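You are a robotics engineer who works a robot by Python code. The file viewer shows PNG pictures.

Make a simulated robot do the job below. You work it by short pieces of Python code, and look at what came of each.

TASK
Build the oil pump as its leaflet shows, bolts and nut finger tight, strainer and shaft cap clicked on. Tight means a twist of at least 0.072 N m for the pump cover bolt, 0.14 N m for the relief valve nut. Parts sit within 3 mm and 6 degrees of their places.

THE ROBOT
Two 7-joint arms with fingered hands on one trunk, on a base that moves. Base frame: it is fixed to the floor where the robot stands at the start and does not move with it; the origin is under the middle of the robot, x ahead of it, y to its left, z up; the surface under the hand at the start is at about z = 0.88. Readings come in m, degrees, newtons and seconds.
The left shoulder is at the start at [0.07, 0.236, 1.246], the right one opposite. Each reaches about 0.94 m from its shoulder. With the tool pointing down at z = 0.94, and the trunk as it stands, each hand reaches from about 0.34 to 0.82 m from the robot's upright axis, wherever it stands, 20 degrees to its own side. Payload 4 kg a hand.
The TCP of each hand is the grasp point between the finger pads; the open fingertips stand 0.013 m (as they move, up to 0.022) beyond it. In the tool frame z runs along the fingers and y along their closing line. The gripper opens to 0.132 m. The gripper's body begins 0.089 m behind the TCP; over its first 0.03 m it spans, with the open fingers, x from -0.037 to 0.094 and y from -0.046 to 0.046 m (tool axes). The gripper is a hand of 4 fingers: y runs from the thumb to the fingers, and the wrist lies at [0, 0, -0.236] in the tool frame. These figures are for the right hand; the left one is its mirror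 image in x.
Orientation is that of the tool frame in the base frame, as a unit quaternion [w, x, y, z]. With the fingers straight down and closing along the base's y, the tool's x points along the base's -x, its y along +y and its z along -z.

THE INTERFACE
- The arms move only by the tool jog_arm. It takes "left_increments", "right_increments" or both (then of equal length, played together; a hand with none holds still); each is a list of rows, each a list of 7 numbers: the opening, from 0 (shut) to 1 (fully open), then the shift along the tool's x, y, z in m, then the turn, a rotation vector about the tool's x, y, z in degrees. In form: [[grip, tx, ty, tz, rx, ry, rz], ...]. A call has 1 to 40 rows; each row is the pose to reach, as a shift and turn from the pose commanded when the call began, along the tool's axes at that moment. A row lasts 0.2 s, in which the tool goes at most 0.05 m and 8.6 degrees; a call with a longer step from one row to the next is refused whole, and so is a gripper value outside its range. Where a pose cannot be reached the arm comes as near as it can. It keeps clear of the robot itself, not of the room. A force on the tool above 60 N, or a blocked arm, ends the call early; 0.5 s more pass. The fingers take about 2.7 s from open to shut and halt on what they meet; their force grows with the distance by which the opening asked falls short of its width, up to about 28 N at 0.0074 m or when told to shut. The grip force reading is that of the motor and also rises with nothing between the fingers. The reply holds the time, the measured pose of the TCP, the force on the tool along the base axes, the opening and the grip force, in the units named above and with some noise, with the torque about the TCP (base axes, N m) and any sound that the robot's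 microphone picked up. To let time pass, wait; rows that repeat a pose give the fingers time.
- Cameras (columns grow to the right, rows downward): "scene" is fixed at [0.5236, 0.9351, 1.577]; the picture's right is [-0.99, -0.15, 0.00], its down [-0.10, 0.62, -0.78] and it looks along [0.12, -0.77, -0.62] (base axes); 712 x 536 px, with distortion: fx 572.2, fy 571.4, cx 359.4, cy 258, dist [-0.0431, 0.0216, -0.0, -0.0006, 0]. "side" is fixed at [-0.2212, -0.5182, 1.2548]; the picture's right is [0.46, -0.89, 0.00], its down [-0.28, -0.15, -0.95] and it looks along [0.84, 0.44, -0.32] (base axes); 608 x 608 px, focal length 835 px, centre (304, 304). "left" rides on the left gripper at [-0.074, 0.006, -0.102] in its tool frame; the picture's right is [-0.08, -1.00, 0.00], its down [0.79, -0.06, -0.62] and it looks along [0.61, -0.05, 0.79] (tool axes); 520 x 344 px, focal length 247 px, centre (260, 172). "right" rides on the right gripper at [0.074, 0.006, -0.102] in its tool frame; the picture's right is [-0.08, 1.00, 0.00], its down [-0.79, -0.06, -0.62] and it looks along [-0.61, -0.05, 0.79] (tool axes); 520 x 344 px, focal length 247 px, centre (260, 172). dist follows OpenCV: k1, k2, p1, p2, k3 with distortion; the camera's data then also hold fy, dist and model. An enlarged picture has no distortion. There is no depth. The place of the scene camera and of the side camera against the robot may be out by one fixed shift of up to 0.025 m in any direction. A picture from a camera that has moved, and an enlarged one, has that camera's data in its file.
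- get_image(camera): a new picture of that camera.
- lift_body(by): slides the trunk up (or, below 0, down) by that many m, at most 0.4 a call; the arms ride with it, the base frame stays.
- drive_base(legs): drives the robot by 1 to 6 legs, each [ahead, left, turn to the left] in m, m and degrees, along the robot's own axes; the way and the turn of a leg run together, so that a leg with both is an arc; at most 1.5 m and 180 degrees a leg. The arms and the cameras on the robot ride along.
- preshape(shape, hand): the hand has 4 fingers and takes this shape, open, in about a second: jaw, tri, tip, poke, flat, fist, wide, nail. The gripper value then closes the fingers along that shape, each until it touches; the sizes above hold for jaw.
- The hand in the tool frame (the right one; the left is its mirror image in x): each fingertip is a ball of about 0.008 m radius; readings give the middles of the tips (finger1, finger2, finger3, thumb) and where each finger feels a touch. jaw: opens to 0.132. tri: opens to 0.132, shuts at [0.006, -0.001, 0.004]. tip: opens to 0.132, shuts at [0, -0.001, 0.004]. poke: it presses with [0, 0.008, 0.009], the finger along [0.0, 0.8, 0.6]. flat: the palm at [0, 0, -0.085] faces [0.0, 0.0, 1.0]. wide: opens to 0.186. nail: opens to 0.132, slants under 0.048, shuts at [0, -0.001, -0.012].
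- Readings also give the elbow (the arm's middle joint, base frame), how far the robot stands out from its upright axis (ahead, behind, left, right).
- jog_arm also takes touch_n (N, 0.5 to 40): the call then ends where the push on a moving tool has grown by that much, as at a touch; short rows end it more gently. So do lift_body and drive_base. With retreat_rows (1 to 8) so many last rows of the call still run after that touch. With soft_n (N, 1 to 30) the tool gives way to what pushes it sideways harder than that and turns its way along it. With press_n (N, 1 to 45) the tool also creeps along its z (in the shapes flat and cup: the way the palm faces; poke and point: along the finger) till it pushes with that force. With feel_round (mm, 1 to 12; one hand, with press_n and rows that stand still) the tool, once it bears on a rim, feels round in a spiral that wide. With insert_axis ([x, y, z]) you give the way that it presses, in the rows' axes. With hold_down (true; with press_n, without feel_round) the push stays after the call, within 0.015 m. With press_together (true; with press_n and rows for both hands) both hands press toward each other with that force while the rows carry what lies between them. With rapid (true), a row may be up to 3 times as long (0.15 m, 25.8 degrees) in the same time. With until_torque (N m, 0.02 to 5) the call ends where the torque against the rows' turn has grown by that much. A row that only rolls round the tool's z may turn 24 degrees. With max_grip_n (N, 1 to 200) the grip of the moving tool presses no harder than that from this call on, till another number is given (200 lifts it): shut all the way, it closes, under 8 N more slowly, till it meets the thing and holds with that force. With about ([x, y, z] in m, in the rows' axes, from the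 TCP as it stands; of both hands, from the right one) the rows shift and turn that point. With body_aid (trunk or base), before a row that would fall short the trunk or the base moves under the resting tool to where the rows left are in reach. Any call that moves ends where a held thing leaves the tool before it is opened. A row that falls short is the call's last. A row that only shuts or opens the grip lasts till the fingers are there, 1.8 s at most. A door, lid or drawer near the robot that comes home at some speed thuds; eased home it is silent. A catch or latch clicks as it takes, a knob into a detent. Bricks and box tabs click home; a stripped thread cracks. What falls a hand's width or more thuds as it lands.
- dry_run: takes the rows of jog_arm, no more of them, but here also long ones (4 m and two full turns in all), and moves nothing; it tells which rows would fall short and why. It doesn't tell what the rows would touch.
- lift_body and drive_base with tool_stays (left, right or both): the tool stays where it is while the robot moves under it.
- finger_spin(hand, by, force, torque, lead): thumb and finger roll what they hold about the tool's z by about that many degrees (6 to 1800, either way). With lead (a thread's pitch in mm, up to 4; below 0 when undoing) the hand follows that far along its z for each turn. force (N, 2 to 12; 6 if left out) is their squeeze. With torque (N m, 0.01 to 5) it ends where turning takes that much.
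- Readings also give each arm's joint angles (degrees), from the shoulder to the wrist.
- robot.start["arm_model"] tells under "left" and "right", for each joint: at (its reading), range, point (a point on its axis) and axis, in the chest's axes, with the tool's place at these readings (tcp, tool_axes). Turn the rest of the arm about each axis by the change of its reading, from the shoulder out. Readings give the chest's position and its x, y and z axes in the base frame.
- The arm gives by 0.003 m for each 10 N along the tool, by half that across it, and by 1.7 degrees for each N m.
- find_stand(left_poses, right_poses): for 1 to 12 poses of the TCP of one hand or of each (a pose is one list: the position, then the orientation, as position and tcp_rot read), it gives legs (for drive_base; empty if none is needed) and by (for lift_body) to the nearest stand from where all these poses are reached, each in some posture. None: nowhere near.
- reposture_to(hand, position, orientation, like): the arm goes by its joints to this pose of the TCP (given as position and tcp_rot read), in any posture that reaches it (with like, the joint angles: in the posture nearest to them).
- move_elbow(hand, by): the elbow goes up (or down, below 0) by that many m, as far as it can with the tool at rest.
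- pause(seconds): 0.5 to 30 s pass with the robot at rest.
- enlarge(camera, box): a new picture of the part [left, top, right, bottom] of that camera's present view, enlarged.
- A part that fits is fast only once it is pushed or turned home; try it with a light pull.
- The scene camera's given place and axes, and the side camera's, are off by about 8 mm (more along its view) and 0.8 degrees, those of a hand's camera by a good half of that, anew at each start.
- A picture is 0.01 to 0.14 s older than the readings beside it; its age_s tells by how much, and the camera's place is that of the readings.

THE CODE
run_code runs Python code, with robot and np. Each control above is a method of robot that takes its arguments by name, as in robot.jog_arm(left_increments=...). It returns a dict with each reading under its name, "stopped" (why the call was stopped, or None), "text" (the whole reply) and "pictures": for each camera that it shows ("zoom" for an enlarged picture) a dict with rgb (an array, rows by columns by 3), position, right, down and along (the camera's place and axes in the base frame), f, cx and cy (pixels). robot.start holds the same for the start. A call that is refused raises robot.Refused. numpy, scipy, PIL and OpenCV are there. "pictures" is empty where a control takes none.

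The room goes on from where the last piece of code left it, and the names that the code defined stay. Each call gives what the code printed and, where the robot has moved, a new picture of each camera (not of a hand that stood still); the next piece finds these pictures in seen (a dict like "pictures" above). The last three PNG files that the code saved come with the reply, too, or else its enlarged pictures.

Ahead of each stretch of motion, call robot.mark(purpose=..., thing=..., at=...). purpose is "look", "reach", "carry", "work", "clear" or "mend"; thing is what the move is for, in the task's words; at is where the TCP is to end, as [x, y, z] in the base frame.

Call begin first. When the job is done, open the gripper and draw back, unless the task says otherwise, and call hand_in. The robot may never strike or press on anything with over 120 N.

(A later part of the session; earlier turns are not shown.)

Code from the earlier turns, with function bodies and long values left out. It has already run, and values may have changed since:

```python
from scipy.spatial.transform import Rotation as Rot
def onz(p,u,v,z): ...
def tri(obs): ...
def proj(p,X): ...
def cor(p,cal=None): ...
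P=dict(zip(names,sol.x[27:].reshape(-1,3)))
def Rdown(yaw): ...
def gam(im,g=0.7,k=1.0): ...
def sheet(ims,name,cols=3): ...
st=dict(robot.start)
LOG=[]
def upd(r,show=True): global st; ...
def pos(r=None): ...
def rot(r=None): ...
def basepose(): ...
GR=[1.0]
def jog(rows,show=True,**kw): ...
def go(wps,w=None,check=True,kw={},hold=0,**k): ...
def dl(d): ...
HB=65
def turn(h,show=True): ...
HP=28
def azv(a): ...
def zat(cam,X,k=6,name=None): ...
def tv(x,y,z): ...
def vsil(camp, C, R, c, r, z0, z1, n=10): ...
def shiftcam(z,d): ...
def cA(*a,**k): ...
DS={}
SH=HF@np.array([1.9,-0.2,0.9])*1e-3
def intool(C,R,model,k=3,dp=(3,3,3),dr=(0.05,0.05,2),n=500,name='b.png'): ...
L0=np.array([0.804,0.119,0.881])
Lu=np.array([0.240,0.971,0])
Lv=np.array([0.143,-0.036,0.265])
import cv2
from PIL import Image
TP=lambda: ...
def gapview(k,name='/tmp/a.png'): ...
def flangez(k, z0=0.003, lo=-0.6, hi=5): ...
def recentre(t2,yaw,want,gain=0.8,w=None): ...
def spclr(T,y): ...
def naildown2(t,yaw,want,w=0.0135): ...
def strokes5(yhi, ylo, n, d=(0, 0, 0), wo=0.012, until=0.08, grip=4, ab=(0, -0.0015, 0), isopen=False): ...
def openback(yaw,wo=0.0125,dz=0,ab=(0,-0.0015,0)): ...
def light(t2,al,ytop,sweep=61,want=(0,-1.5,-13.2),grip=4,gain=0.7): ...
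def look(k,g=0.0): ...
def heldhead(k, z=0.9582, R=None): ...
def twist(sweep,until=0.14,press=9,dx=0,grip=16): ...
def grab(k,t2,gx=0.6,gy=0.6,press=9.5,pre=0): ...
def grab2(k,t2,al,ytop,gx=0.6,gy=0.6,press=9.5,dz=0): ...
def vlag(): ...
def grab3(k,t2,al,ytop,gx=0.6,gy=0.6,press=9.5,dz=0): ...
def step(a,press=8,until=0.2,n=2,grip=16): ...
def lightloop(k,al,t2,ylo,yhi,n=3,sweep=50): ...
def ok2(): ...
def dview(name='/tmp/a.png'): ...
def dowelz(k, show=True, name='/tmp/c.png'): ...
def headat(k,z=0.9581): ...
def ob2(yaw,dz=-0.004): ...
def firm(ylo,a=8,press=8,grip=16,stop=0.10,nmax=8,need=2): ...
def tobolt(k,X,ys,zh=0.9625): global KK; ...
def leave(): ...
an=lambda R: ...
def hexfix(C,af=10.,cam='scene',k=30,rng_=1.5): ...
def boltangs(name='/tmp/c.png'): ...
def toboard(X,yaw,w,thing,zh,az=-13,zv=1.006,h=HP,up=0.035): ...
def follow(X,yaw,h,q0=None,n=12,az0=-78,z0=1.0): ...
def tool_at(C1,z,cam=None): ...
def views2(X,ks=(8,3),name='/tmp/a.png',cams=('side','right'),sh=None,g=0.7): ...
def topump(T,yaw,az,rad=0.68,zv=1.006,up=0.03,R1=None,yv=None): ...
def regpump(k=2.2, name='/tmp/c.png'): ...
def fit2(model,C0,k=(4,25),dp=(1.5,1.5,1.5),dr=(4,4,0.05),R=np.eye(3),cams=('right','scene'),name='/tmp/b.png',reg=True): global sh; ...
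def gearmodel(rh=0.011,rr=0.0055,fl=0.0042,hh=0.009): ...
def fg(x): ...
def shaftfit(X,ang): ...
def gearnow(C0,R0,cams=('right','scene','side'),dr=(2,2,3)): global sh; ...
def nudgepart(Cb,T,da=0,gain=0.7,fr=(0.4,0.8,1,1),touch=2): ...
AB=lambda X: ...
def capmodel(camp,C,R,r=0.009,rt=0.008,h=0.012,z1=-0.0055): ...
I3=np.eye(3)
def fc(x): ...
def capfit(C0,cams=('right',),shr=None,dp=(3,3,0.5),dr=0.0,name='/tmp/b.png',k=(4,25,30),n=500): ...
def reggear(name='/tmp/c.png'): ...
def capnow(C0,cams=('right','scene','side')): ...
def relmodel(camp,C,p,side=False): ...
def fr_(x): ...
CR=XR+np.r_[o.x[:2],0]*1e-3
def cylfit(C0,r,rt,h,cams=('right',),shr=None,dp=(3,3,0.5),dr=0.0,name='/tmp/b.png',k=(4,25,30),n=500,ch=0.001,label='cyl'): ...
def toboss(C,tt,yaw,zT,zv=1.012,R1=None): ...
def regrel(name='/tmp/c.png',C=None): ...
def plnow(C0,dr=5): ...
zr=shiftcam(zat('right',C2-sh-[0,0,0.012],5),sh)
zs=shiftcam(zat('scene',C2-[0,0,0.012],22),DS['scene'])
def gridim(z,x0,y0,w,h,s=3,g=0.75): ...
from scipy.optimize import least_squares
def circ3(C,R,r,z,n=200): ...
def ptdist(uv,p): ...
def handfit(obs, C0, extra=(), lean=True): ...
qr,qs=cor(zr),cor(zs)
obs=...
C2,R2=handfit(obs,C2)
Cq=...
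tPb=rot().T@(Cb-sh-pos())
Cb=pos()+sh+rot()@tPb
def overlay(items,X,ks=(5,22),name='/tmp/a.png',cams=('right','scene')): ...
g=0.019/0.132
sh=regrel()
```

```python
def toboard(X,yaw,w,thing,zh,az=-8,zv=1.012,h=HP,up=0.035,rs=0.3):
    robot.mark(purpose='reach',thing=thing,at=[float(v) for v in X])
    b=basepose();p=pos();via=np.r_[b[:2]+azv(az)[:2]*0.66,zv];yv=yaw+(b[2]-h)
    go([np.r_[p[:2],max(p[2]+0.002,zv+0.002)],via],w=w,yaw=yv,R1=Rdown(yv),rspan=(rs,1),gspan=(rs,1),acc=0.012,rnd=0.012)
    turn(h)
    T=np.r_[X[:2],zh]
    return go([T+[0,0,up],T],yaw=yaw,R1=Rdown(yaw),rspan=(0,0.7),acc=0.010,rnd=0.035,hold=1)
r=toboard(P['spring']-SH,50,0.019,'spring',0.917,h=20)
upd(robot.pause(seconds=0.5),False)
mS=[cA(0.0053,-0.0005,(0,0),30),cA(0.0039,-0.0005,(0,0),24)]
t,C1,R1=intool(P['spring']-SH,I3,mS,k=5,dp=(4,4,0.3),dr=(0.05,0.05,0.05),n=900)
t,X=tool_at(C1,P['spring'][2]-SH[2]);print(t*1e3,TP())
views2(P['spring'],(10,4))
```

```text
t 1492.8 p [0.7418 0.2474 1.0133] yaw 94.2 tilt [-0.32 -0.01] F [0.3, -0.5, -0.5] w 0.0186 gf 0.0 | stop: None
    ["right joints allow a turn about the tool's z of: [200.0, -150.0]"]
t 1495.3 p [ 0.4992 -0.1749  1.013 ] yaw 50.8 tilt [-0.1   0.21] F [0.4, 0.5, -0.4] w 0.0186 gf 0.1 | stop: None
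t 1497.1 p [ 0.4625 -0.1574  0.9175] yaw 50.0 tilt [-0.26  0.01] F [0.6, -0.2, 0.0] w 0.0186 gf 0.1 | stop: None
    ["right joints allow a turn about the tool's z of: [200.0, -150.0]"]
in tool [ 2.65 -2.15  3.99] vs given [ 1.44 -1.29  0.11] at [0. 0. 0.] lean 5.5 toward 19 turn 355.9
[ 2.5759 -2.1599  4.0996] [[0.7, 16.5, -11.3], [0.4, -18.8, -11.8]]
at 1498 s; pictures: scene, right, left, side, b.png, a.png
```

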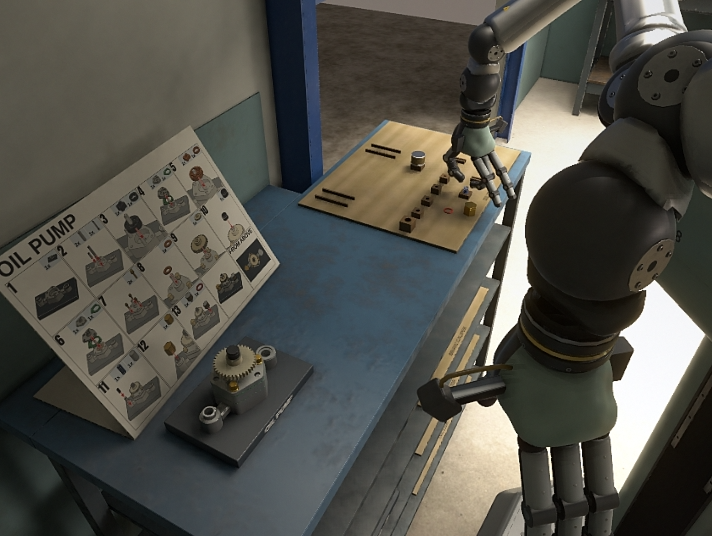

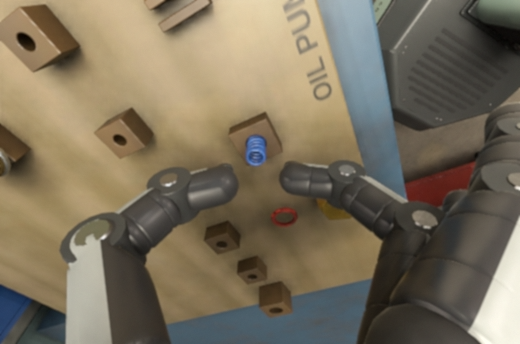

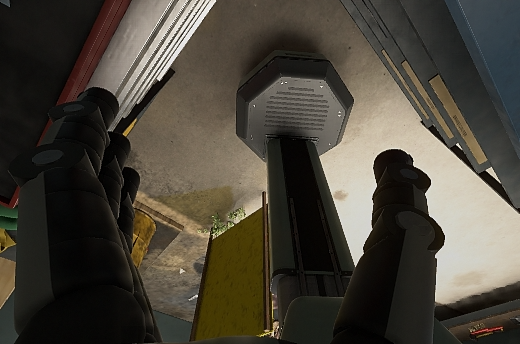

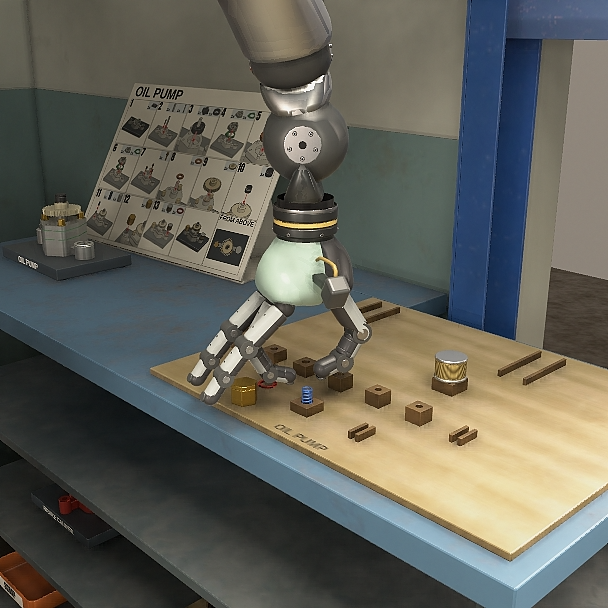

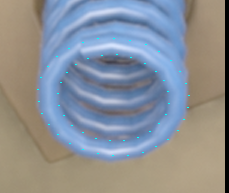

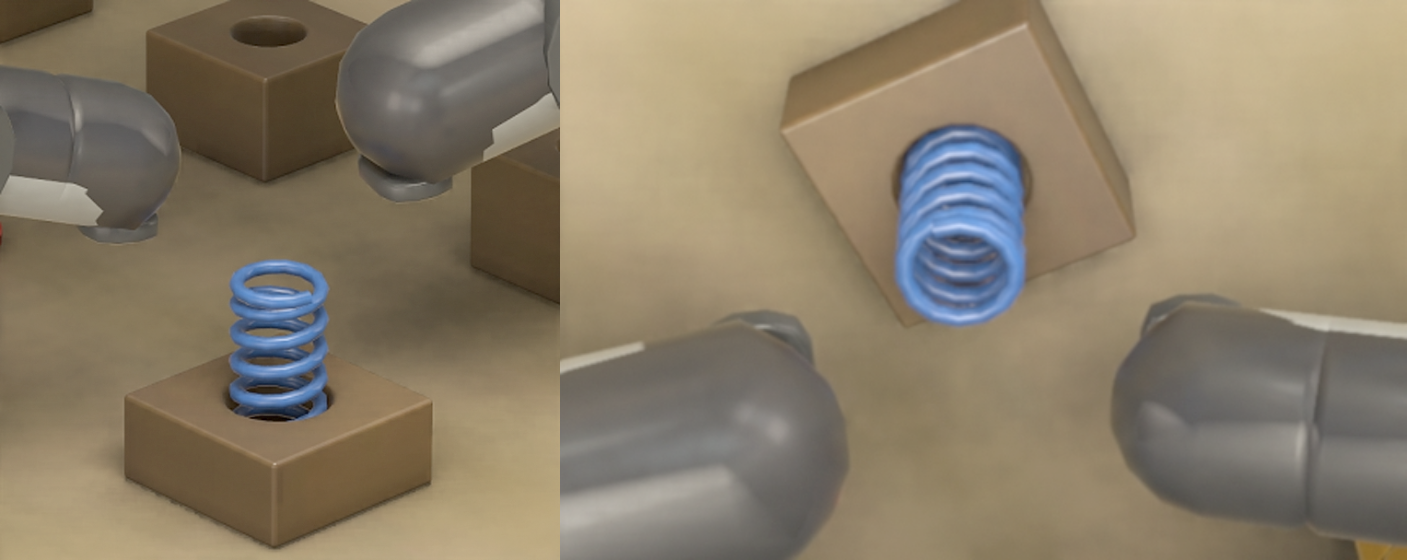

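```python
d=t-np.array([0.3,-1.2,-15.5])*1e-3;d[:2]*=0.75;g=GR[0]
r=jog([[g]+[float(v) for v in np.r_[d[:2]*min(1,f*2.5),d[2]*f]]+[0,0,0] for f in (0.2,0.5,0.78,0.94,1,1)])
t,C1,R1=intool(C1,I3,mS,k=5,dp=(3,3,0.3),dr=(0.05,0.05,0.05),n=900);t,X=tool_at(C1,P['spring'][2]-SH[2]);print(t*1e3)
if abs(t[0]-0.0003)<0.0012 and abs(t[1]+0.0012)<0.0015:
    r=jog([[0,0,0,0,0,0,0]]*2,max_grip_n=3.5);print(TP())
    robot.mark(purpose='carry',thing='spring',at=[0.804,0.511,0.93])
    r=jog([[0,0,0,-z,0,0,0] for z in (0.002,0.006,0.012,0.019,0.026)],touch_n=3);print(TP())
views2(pos()+[0,0,0.003],(9,3.5))
```

```text
t 1498.9 p [ 0.4615 -0.1599  0.8991] yaw 50.0 tilt [-0.26  0.01] F [0.9, -1.0, 0.0] w 0.0186 gf 0.0 | stop: None
    ["right joints allow a turn about the tool's z of: [200.0, -150.0]"]
in tool [ -0.48  -1.79 -14.52] vs given [0.61 0.75 0.1 ] at [0. 0. 0.] lean 1.7 toward -52 turn 359.9
[ -0.6566  -1.8098 -14.3083]
t 1500.2 p [ 0.4614 -0.1601  0.8992] yaw 50.0 tilt [-0.26  0.01] F [-0.2, 0.5, 0.4] w 0.0074 gf 3.7 | stop: None
    ['left_mean force: [-0.05, 0.26, -0.09]', 'right_mean force: [-0.05, -0.16, 0.18]', 'right_touch: [-, [-0.0004, 0.0043, -0.0115], -, [-0.0001, -0.0063, -0.0133]]', "right joints allow a turn about the tool's z of: [200.0, -150.0]"]
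[[0.1, 10.2, -11.4], [-0.4, -13.9, -12.6]]
t 1502.0 p [ 0.4603 -0.1605  0.9239] yaw 50.0 tilt [-0.26  0.01] F [0.3, 0.9, 0.1] w 0.0066 gf 3.6 | stop: None
    ['right_touch: [-, [0.0, 0.0053, -0.011], -, [-0.0001, -0.0062, -0.0119]]', "right joints allow a turn about the tool's z of: [200.0, -150.0]"]
[[0.1, 10.2, -11.4], [-0.4, -13.9, -12.6]]
at 1502 s; pictures: scene, right, side, b.png, a.png
```

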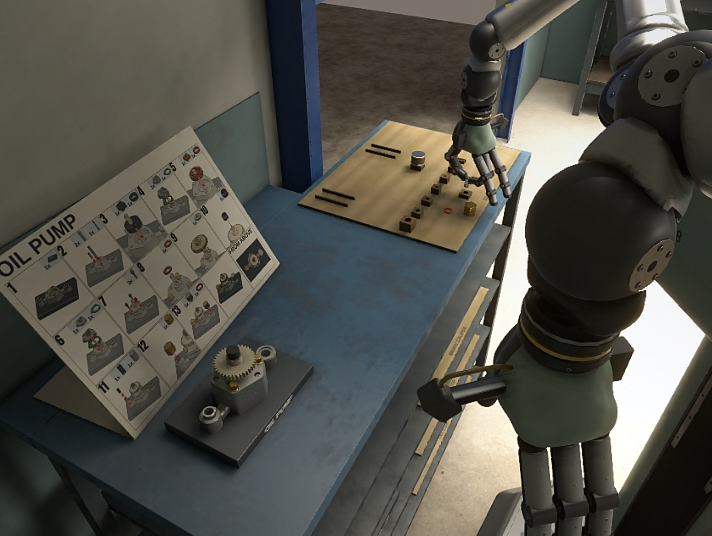

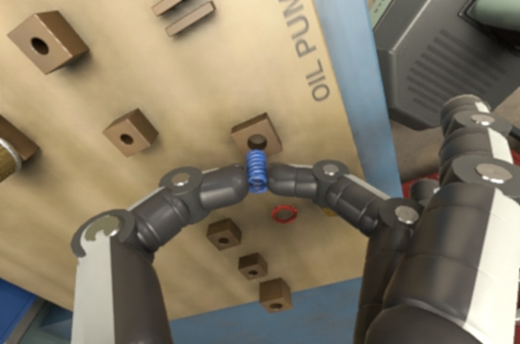

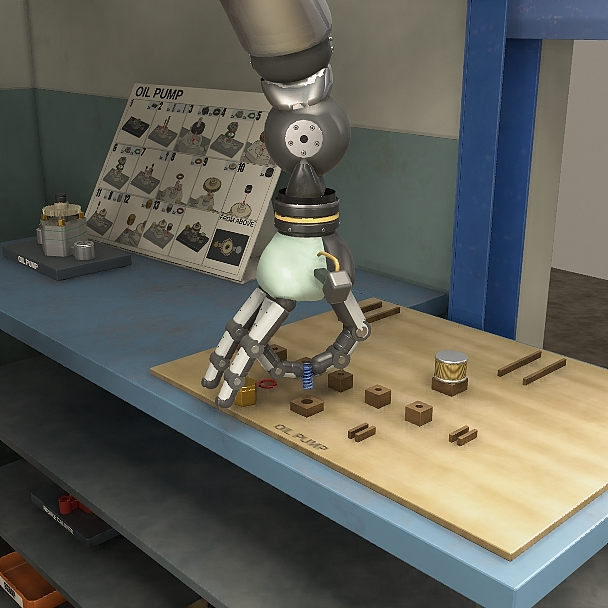

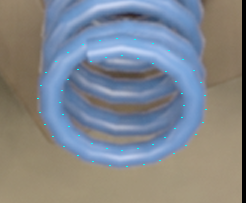

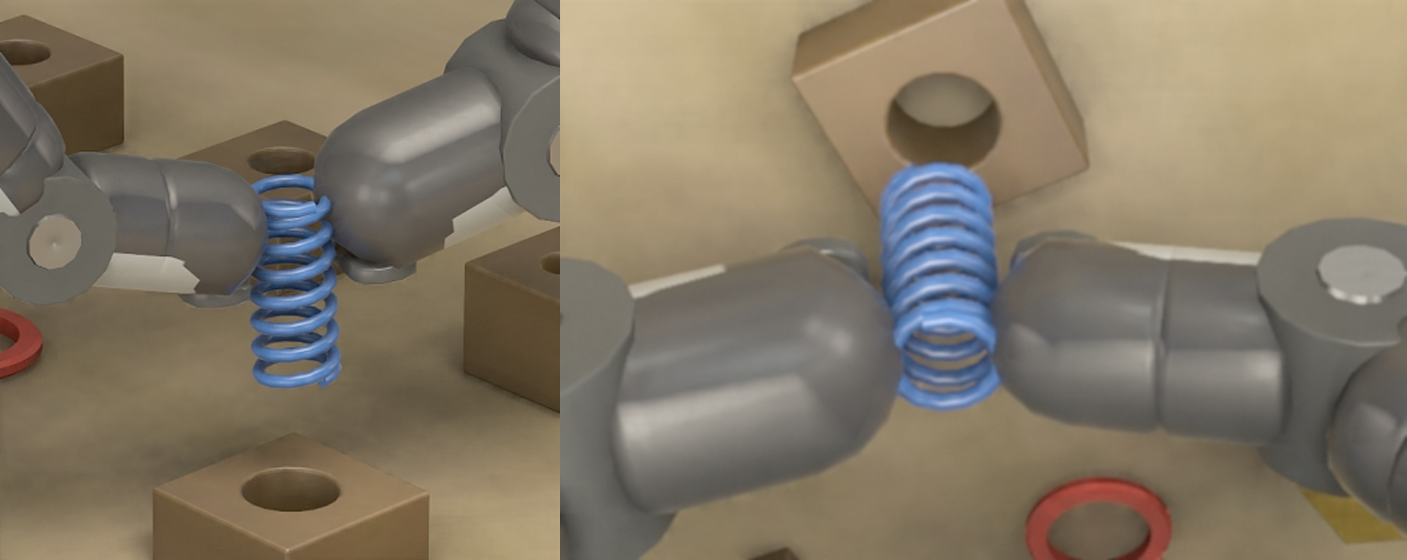

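```python
SHB=np.array([0.0015,0.0,-0.0012])
b=basepose();via=np.r_[b[:2]+azv(-50)[:2]*0.66,1.02];p0=pos()
go([p0+[0,0,0.03],via],yaw=36,rspan=(0.2,1),acc=0.009,rnd=0.025)
turn(HB)
toboss(CR,np.array([0,-1.4,9.5])*1e-3,80,0.949,zv=1.02)
upd(robot.pause(seconds=0.5),False);sh=regrel()
X=pos()+sh+tv(0,-1.4,1)
zr=shiftcam(zat('right',X-sh,5),sh);zs=shiftcam(zat('scene',X,22),DS['scene'])
Image.fromarray(np.hstack([gridim(zr,140,30,240,300),gridim(zs,236,120,240,300)])).save('/tmp/a.png')
```

```text
t 1503.9 p [ 0.5153 -0.1683  1.0219] yaw 36.3 tilt [ 0.4  -0.11] F [-0.3, 0.6, 0.3] w 0.0066 gf 3.4 | stop: None
    ['right_touch: [-, [0.0001, 0.0043, -0.0114], -, [0.0002, -0.0064, -0.0129]]', "right joints allow a turn about the tool's z of: [190.0, -170.0]"]
t 1506.5 p [0.7493 0.2858 1.0215] yaw 81.9 tilt [0.43 0.38] F [-0.7, 0.6, 0.5] w 0.0055 gf 2.9 | stop: None
    ['right_touch: [-, [0.0, 0.0037, -0.0102], -, [0.0002, -0.0062, -0.0122]]']
t 1509.7 p [0.8031 0.5097 0.9472] yaw 79.7 tilt [-0.23  0.1 ] F [0.4, 0.5, -0.2] w 0.0054 gf 4.1 | stop: None
    ['right_touch: [-, [0.0004, 0.0039, -0.0115], -, [0.0, -0.0067, -0.0121]]', "right joints allow a turn about the tool's z of: [170.0, -200.0]"]
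shift [ 2.26 -1.48 -1.63] 0.368
at 1510 s; pictures: scene, right, left, side, c.png, a.png
```

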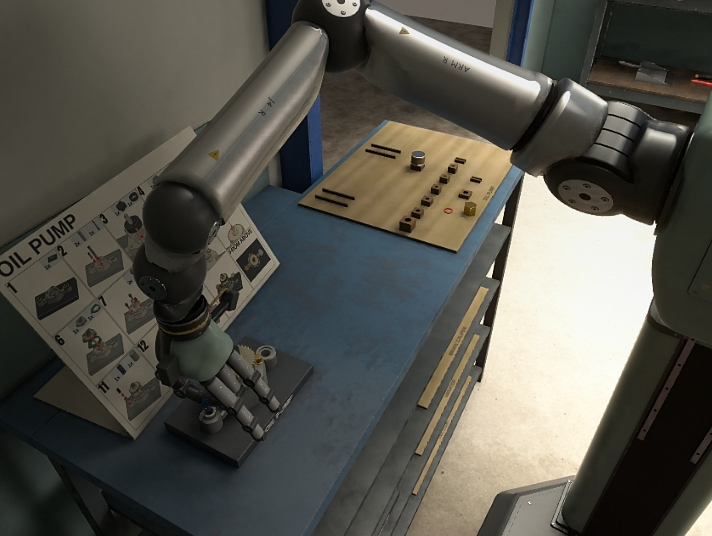

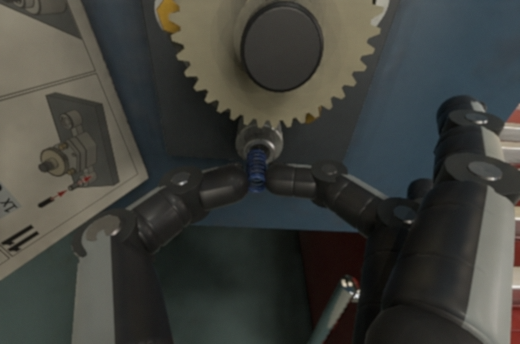

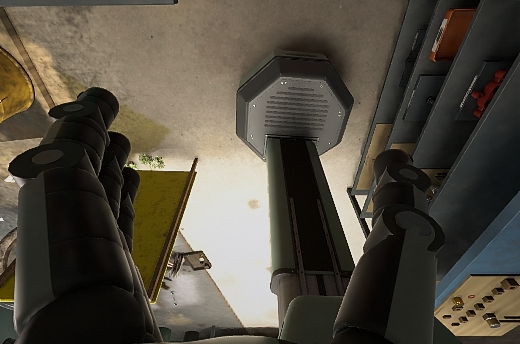

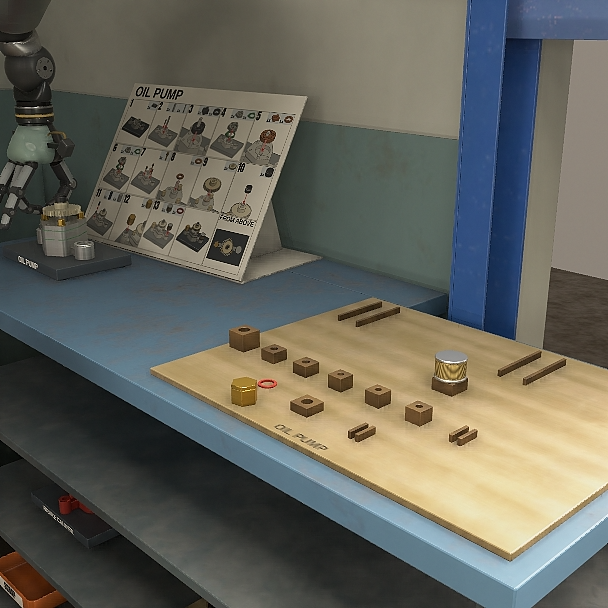

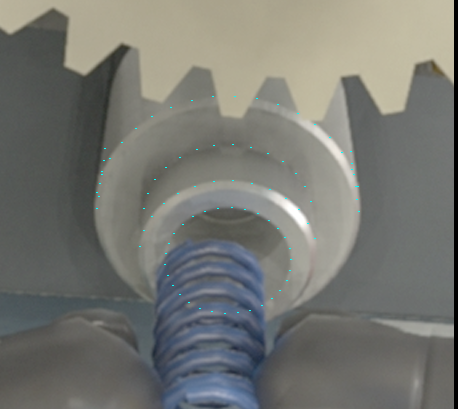

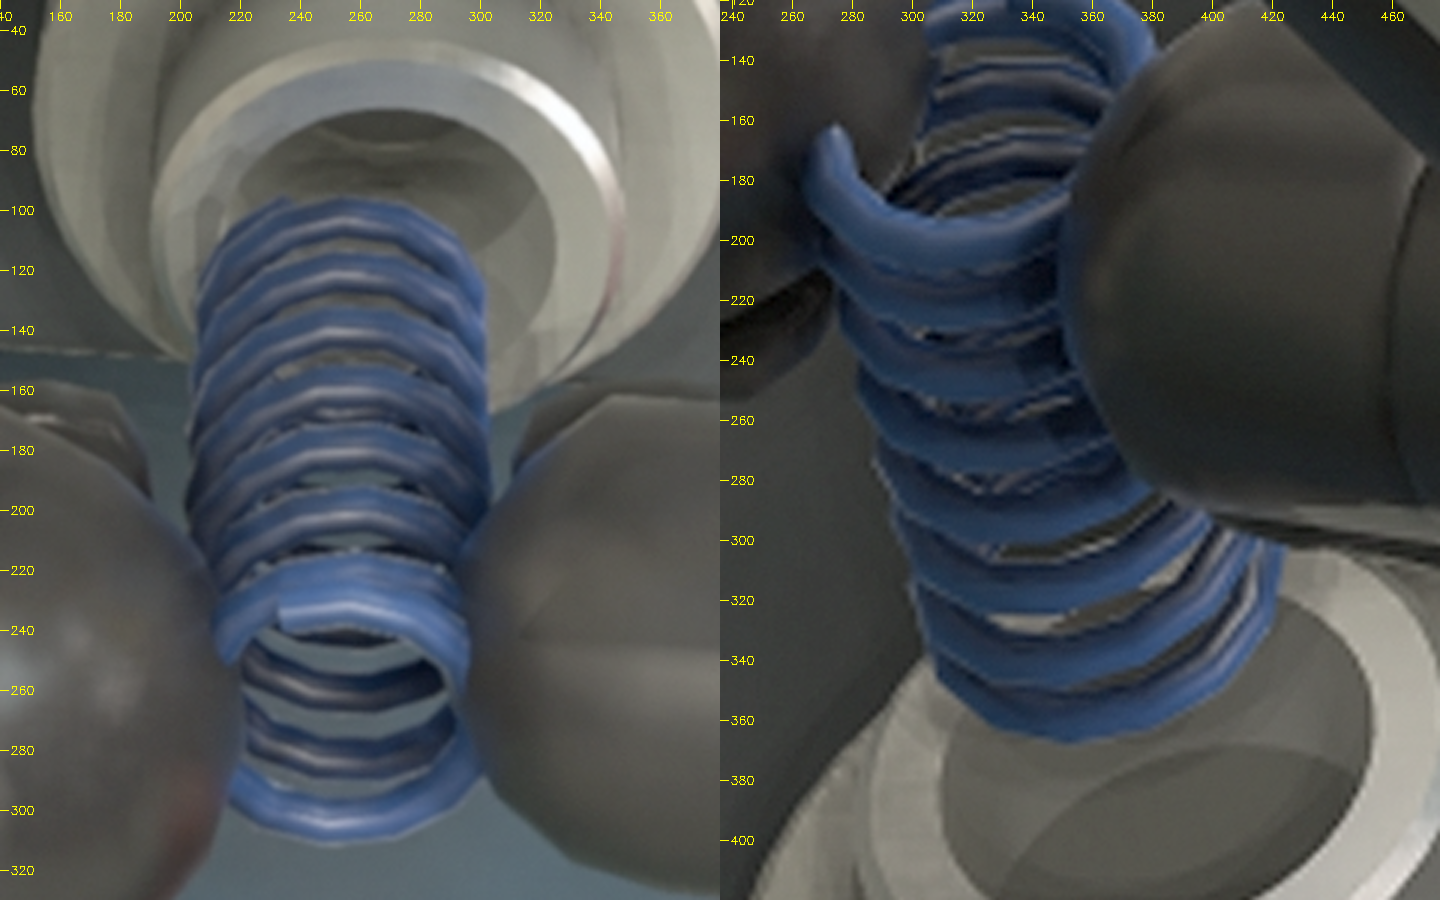

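```python
qr,qs=cor(zr),cor(zs);rw=0.0046
obs=[(qr,'c',rw,-0.0007,[(255,303),(258,232),(226,293),(288,244),(285,293)]),(qr,'c',rw,-0.0233,[(252,102),(222,112),(285,114)]),(qr,'s',0.0053,(-0.026,0.002),[(204,130),(201,190),(302,130),(304,190)]),
     (qs,'c',rw,-0.0007,[(315,203),(272,178),(345,196),(368,135)]),(qs,'c',rw,-0.0233,[(352,359),(320,348),(400,341)]),(qs,'s',0.0053,(-0.026,0.002),[(274,222),(286,272),(299,318),(424,305)])]
C2,R2=handfit(obs,pos()+sh+tv(0,-1.4,-14.5));Cb=C2+R2@np.array([0,0,-0.024]);print(((C2-CR)*1e3).round(2),((Cb-CR)*1e3).round(2),(rot().T@(C2-sh-pos())*1e3).round(2))
```

```text
rms 0.169 lean [-0.7 -0. ]
[ 1.16 -1.64 28.78] [ 1.46 -1.63  4.78] [ -0.01  -1.87 -15.12]
at 1510 s; pictures: none, as the robot has not moved
```

```python
tSb=rot().T@(Cb-sh-pos())
r,d=nudgepart(Cb,CR+[0,0,0.003],0,gain=0.55,fr=(0.5,1,1,1))
sh=regrel();Cb=pos()+sh+rot()@tSb;print(((Cb-CR)*1e3).round(2))
overlay([circ3(Cb,I3,0.0046,0.0233,24),circ3(Cb,I3,0.0046,0.0007,24),circ3(CR,I3,0.0064,0,24)],CR+[0,0,0.009])
```

```text
t 1511.4 p [0.8034 0.5114 0.9456] yaw 79.9 tilt [-0.23  0.1 ] F [-0.5, -0.3, -0.8] w 0.0054 gf 4.0 | stop: None
    ['left_mean force: [0.1, -0.16, 0.13]', 'right_mean force: [-0.02, 0.17, -0.29]', 'right_touch: [-, [0.0003, 0.004, -0.0104], -, [0.0004, -0.0067, -0.0111]]', "right joints allow a turn about the tool's z of: [170.0, -200.0]"]
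shift [ 1.24 -0.87 -1.82] 0.368
[0.94 0.68 2.69]
at 1511 s; pictures: scene, side, c.png, a.png
```

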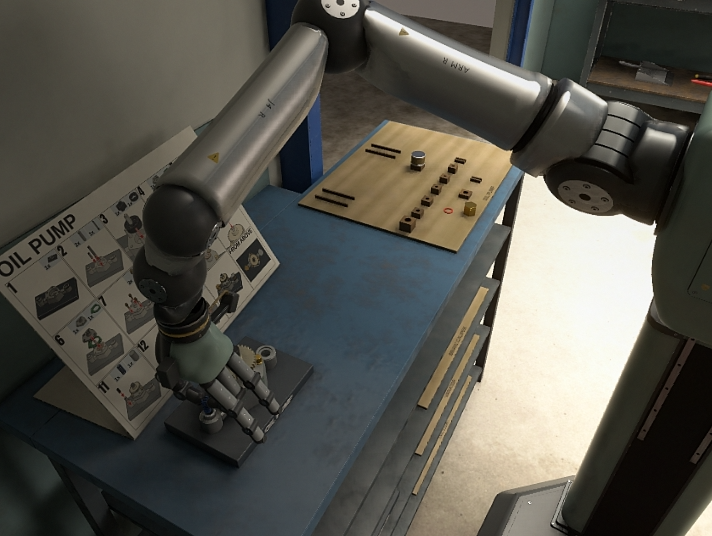

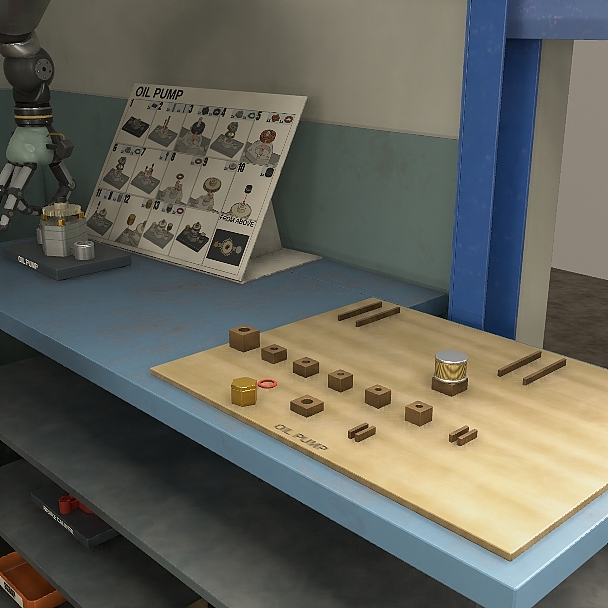

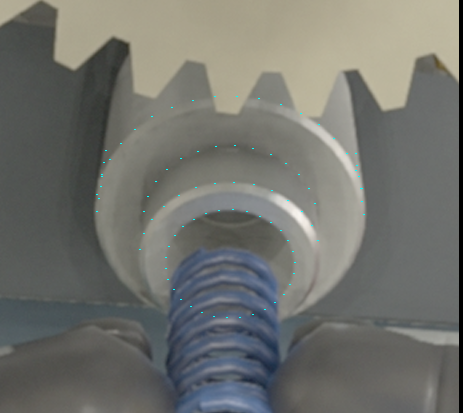

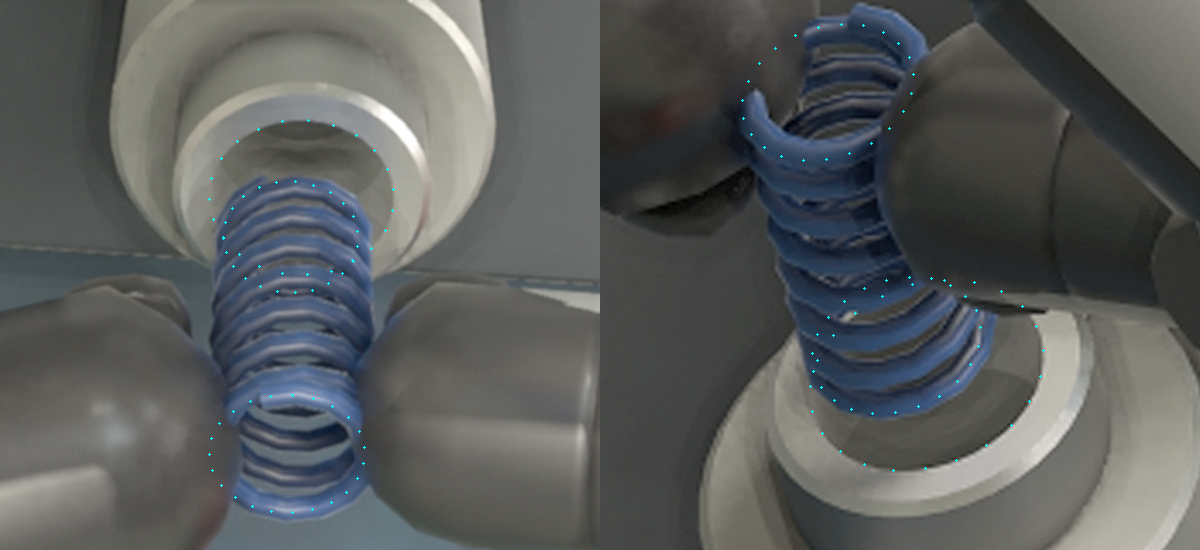

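```python
z0=pos()[2]
r=jog([[0]+dl([-0.0002,-0.0003,-z])+[0,0,0] for z in (0.0015,0.003,0.0045,0.0065,0.009,0.0115,0.0135)],touch_n=2);print(TP(),(z0-pos()[2])*1e3)
sh=regrel();overlay([circ3(CR,I3,0.0064,0,24)],CR+[0,0,0.006])
```

```text
t 1513.2 p [0.8022 0.5113 0.9326] yaw 79.7 tilt [-0.23  0.1 ] F [0.2, -0.3, -0.1] w 0.004 gf 3.4 | stop: None
    ['right_touch: [-, [-0.001, 0.0029, -0.005], -, [0.0007, -0.0073, -0.0039]]', "right joints allow a turn about the tool's z of: [170.0, -200.0]"]
[[-0.5, 8.1, -12.1], [0.5, -13.3, -13.0]] 13.00000000000001
shift [ 2.59  0.12 -1.56] 0.35
at 1513 s; pictures: scene, right, side, c.png, a.png
```

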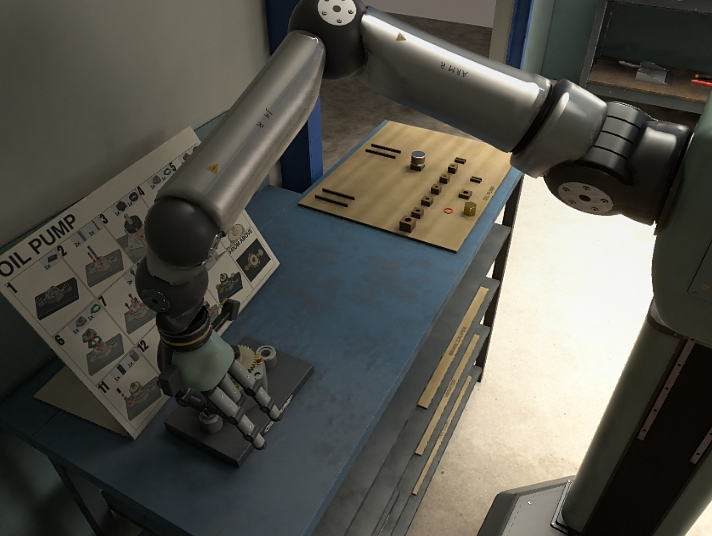

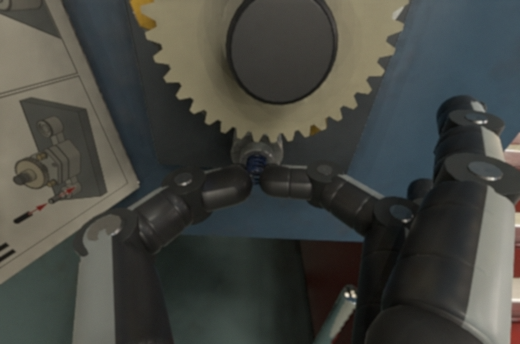

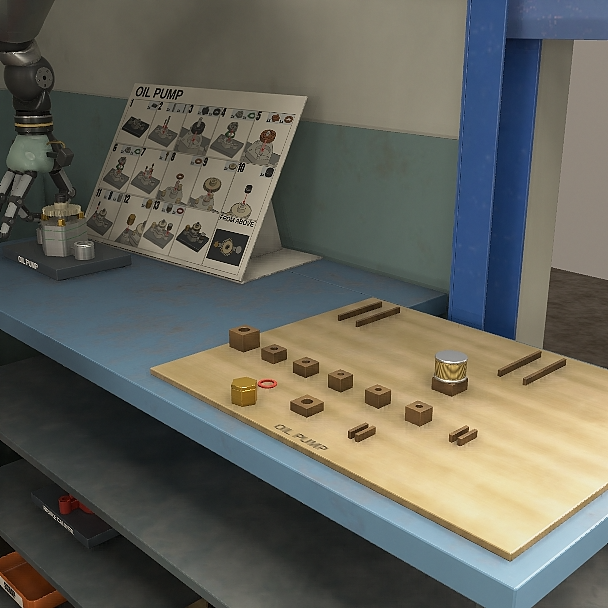

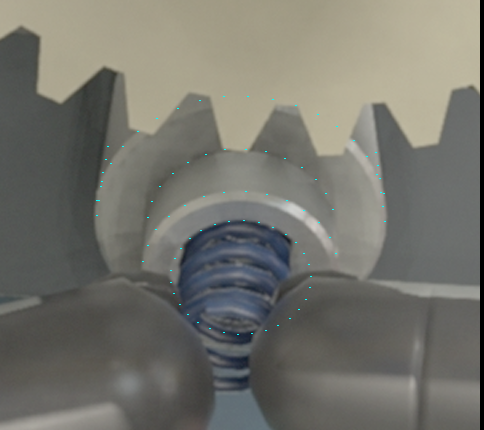

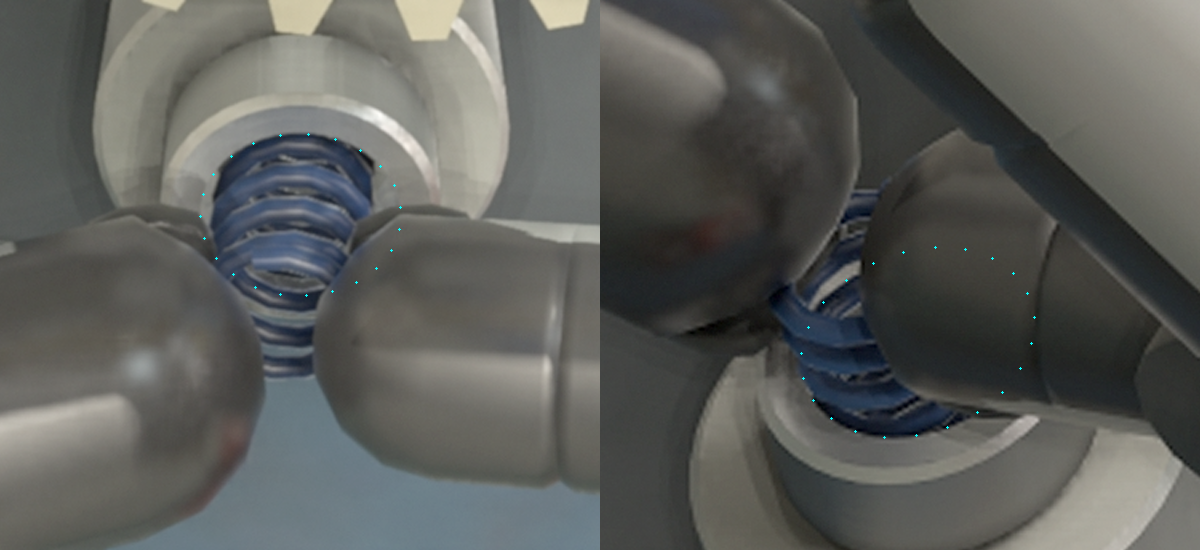

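```python
robot.mark(purpose='clear',thing='spring',at=[float(v) for v in pos()+[0,0,0.02]])
g=0.019/0.132
r=jog([[g,0,0,0,0,0,0],[g,0,0,-0.007,0,0,0],[g,0,0,-0.018,0,0,0]])
upd(robot.pause(seconds=0.5),False);sh=regrel()
overlay([circ3(CR,I3,0.0064,0,24),circ3(CR,I3,0.0046,0.0053,24)],CR+[0,0,0.003])
Xn=P['nut']
za=zat('side',Xn-[0,0,0.01],13);zb=shiftcam(zat('scene',Xn-[0,0,0.01],25),DS['scene'])
sheet([gam(za['rgb'],0.7),gam(zb['rgb'],0.7)],'/tmp/b.png',2)
Xl=L0+Lu*0.421*(1-1.55/5)+Lv/np.linalg.norm(Lv)*0.065
sheet([gam(zat('side',Xl,14)['rgb'],0.5),gam(zat('scene',Xl,9)['rgb'],0.5)],'/tmp/c.png',2)
```

```text
t 1515.2 p [0.8021 0.5096 0.9514] yaw 79.9 tilt [-0.16  0.01] F [0.3, 0.5, 0.1] w 0.0181 gf 0.1 | stop: None
    ["right joints allow a turn about the tool's z of: [170.0, -200.0]"]
shift [ 1.83 -0.01 -1.51] 0.414
at 1516 s; pictures: scene, right, side, a.png, b.png, c.png
```

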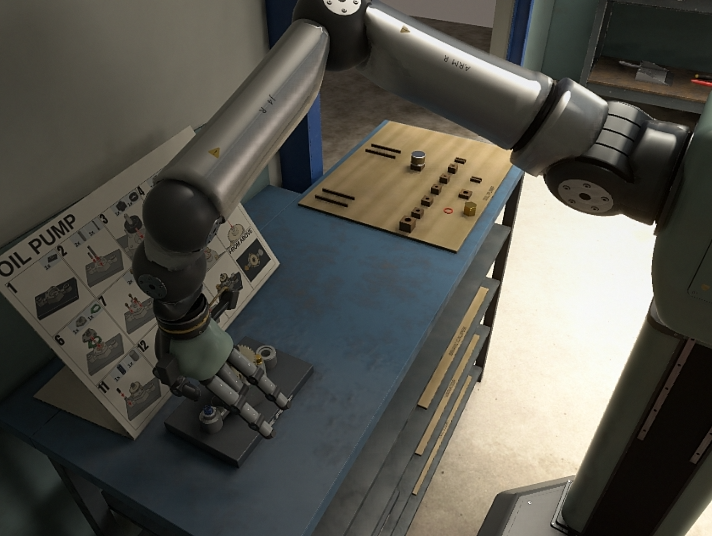

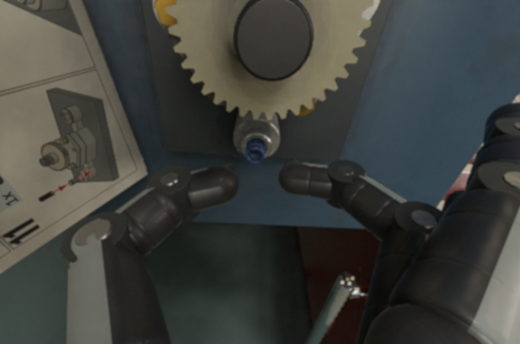

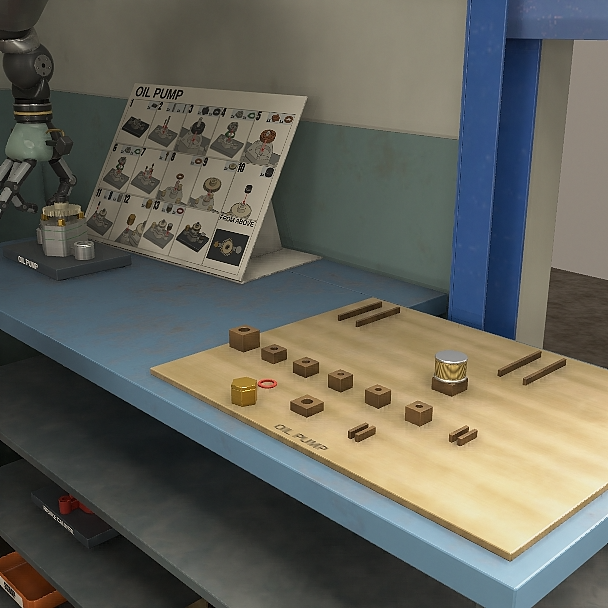

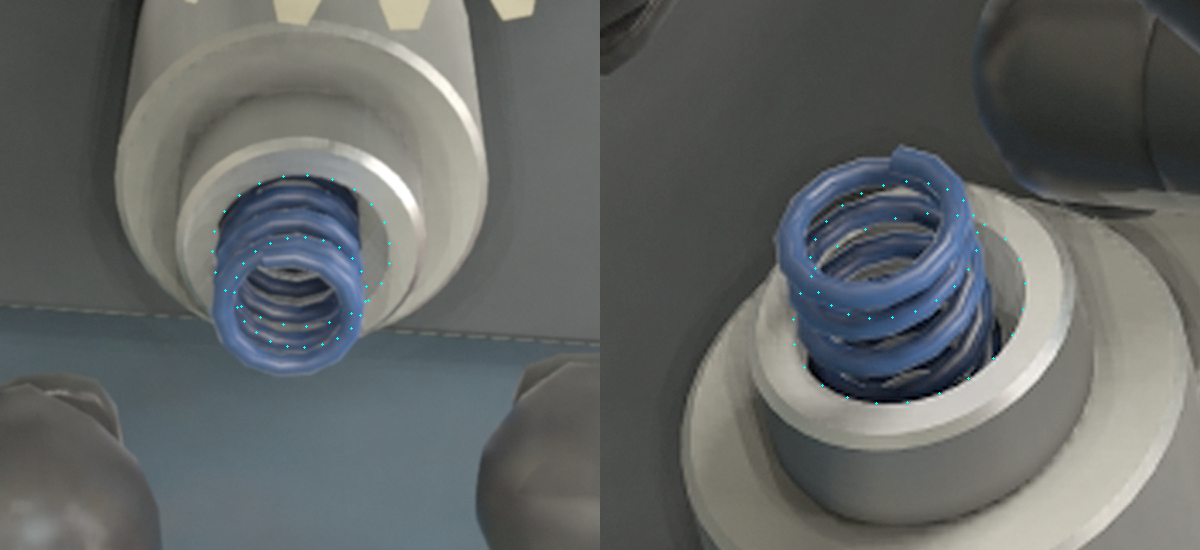

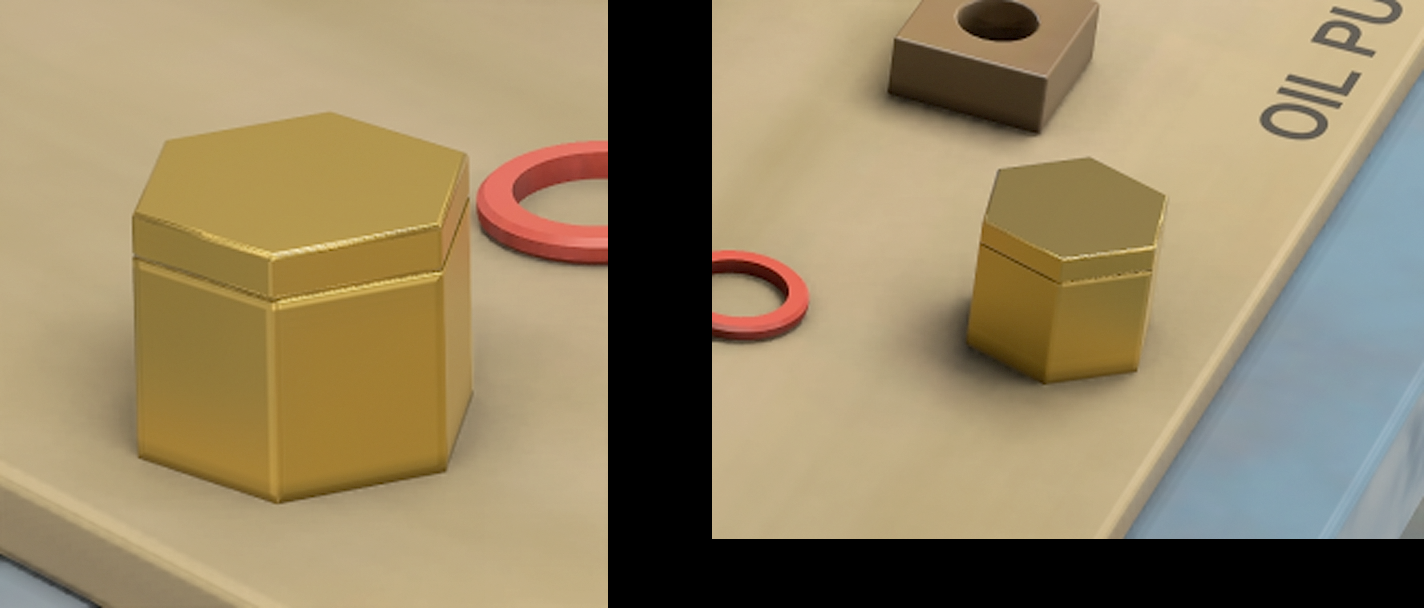

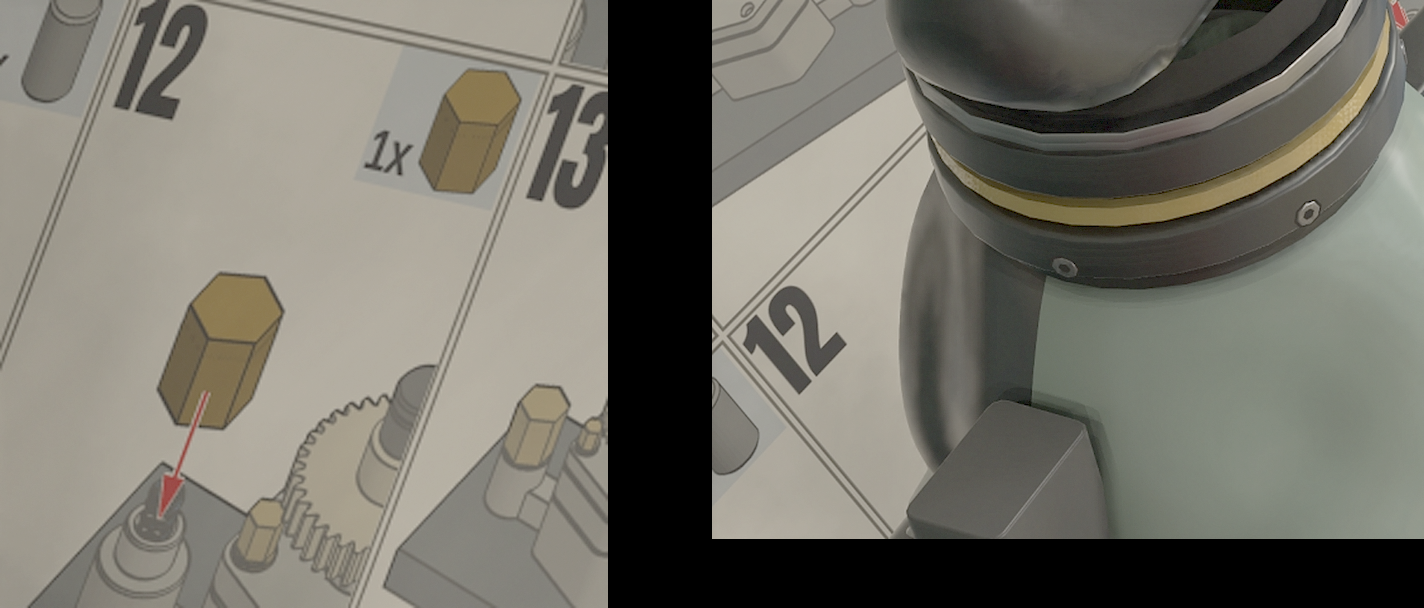

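```python
qa,qb=cor(za),cor(zb)
pa=[(133,214),(272,253),(437,223),(468,153),(330,112),(165,141)]
Xc=np.array([onz(qa,u,v,0.9092) for u,v in pa]);Cn=Xc.mean(0);rr=np.linalg.norm(Xc-Cn,axis=1);angs=np.degrees(np.arctan2(*(Xc-Cn)[:,1::-1].T));print(Cn,rr*1e3,angs%60)
pb=[(982,221),(1062,258),(1155,246),(1166,195),(1090,157),(998,170)]
Cn2,res=tri([(qa,*np.mean(pa,0)),(qb,*(np.mean(pb,0)-[712,0]))]);print(Cn2,res)
Xb,res=tri([(qa,139,457),(qb,1137-712,370)]);print('bottom corner',Xb,res)
for r_ in LOG:
    if 'fingers rolled' in r_: print(r_['time_s'],r_['fingers rolled'],r_['strokes'],r_['stopped'],[l for l in r_['text'].split('\n') if 'spin' in l or 'roll' in l])
```

```text
[ 0.4533 -0.0941  0.9092] [13.9625 13.3216 13.376  13.8946 13.5873 13.6338] [23.3906 21.7884 22.8352 21.5118 21.6598 22.6572]
[ 0.4527 -0.0946  0.9096] [np.float64(0.00016293229032835835), np.float64(0.00016293229032837583)]
bottom corner [ 0.4417 -0.0862  0.8889] [np.float64(0.00014026299589908208), np.float64(0.00014026299589929304)]
583.0 0.0 0 the jaws are shut, and hold nothing ['fingers rolled: 0.0']
608.2 63.0 2 the grip shut on nothing ['fingers rolled: 63.0']
at 1516 s; pictures: none, as the robot has not moved
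```

```python
import inspect
print(TP(), st.keys())
```

```text
[[0.4, 17.6, -11.4], [0.2, -19.0, -11.7]] dict_keys(['stopped', 'text', 'time_s', 'left_position', 'left_tcp_rot', 'left_ft_force', 'left_mean force', 'left_ft_torque', 'left_grip_width', 'left_grip_force', 'left_shape', 'left_fingertips', 'left_joint angles', 'left_elbow', 'right_position', 'right_tcp_rot', 'right_ft_force', 'right_mean force', 'right_ft_torque', 'right_grip_width', 'right_grip_force', 'right_shape', 'right_fingertips', 'right_joint angles', 'right_elbow', 'trunk travel left (down, up)', 'robot x, y, heading', 'stands out', 'chest position', 'chest axes', 'pictures'])
at 1516 s; pictures: none, as the robot has not moved
```

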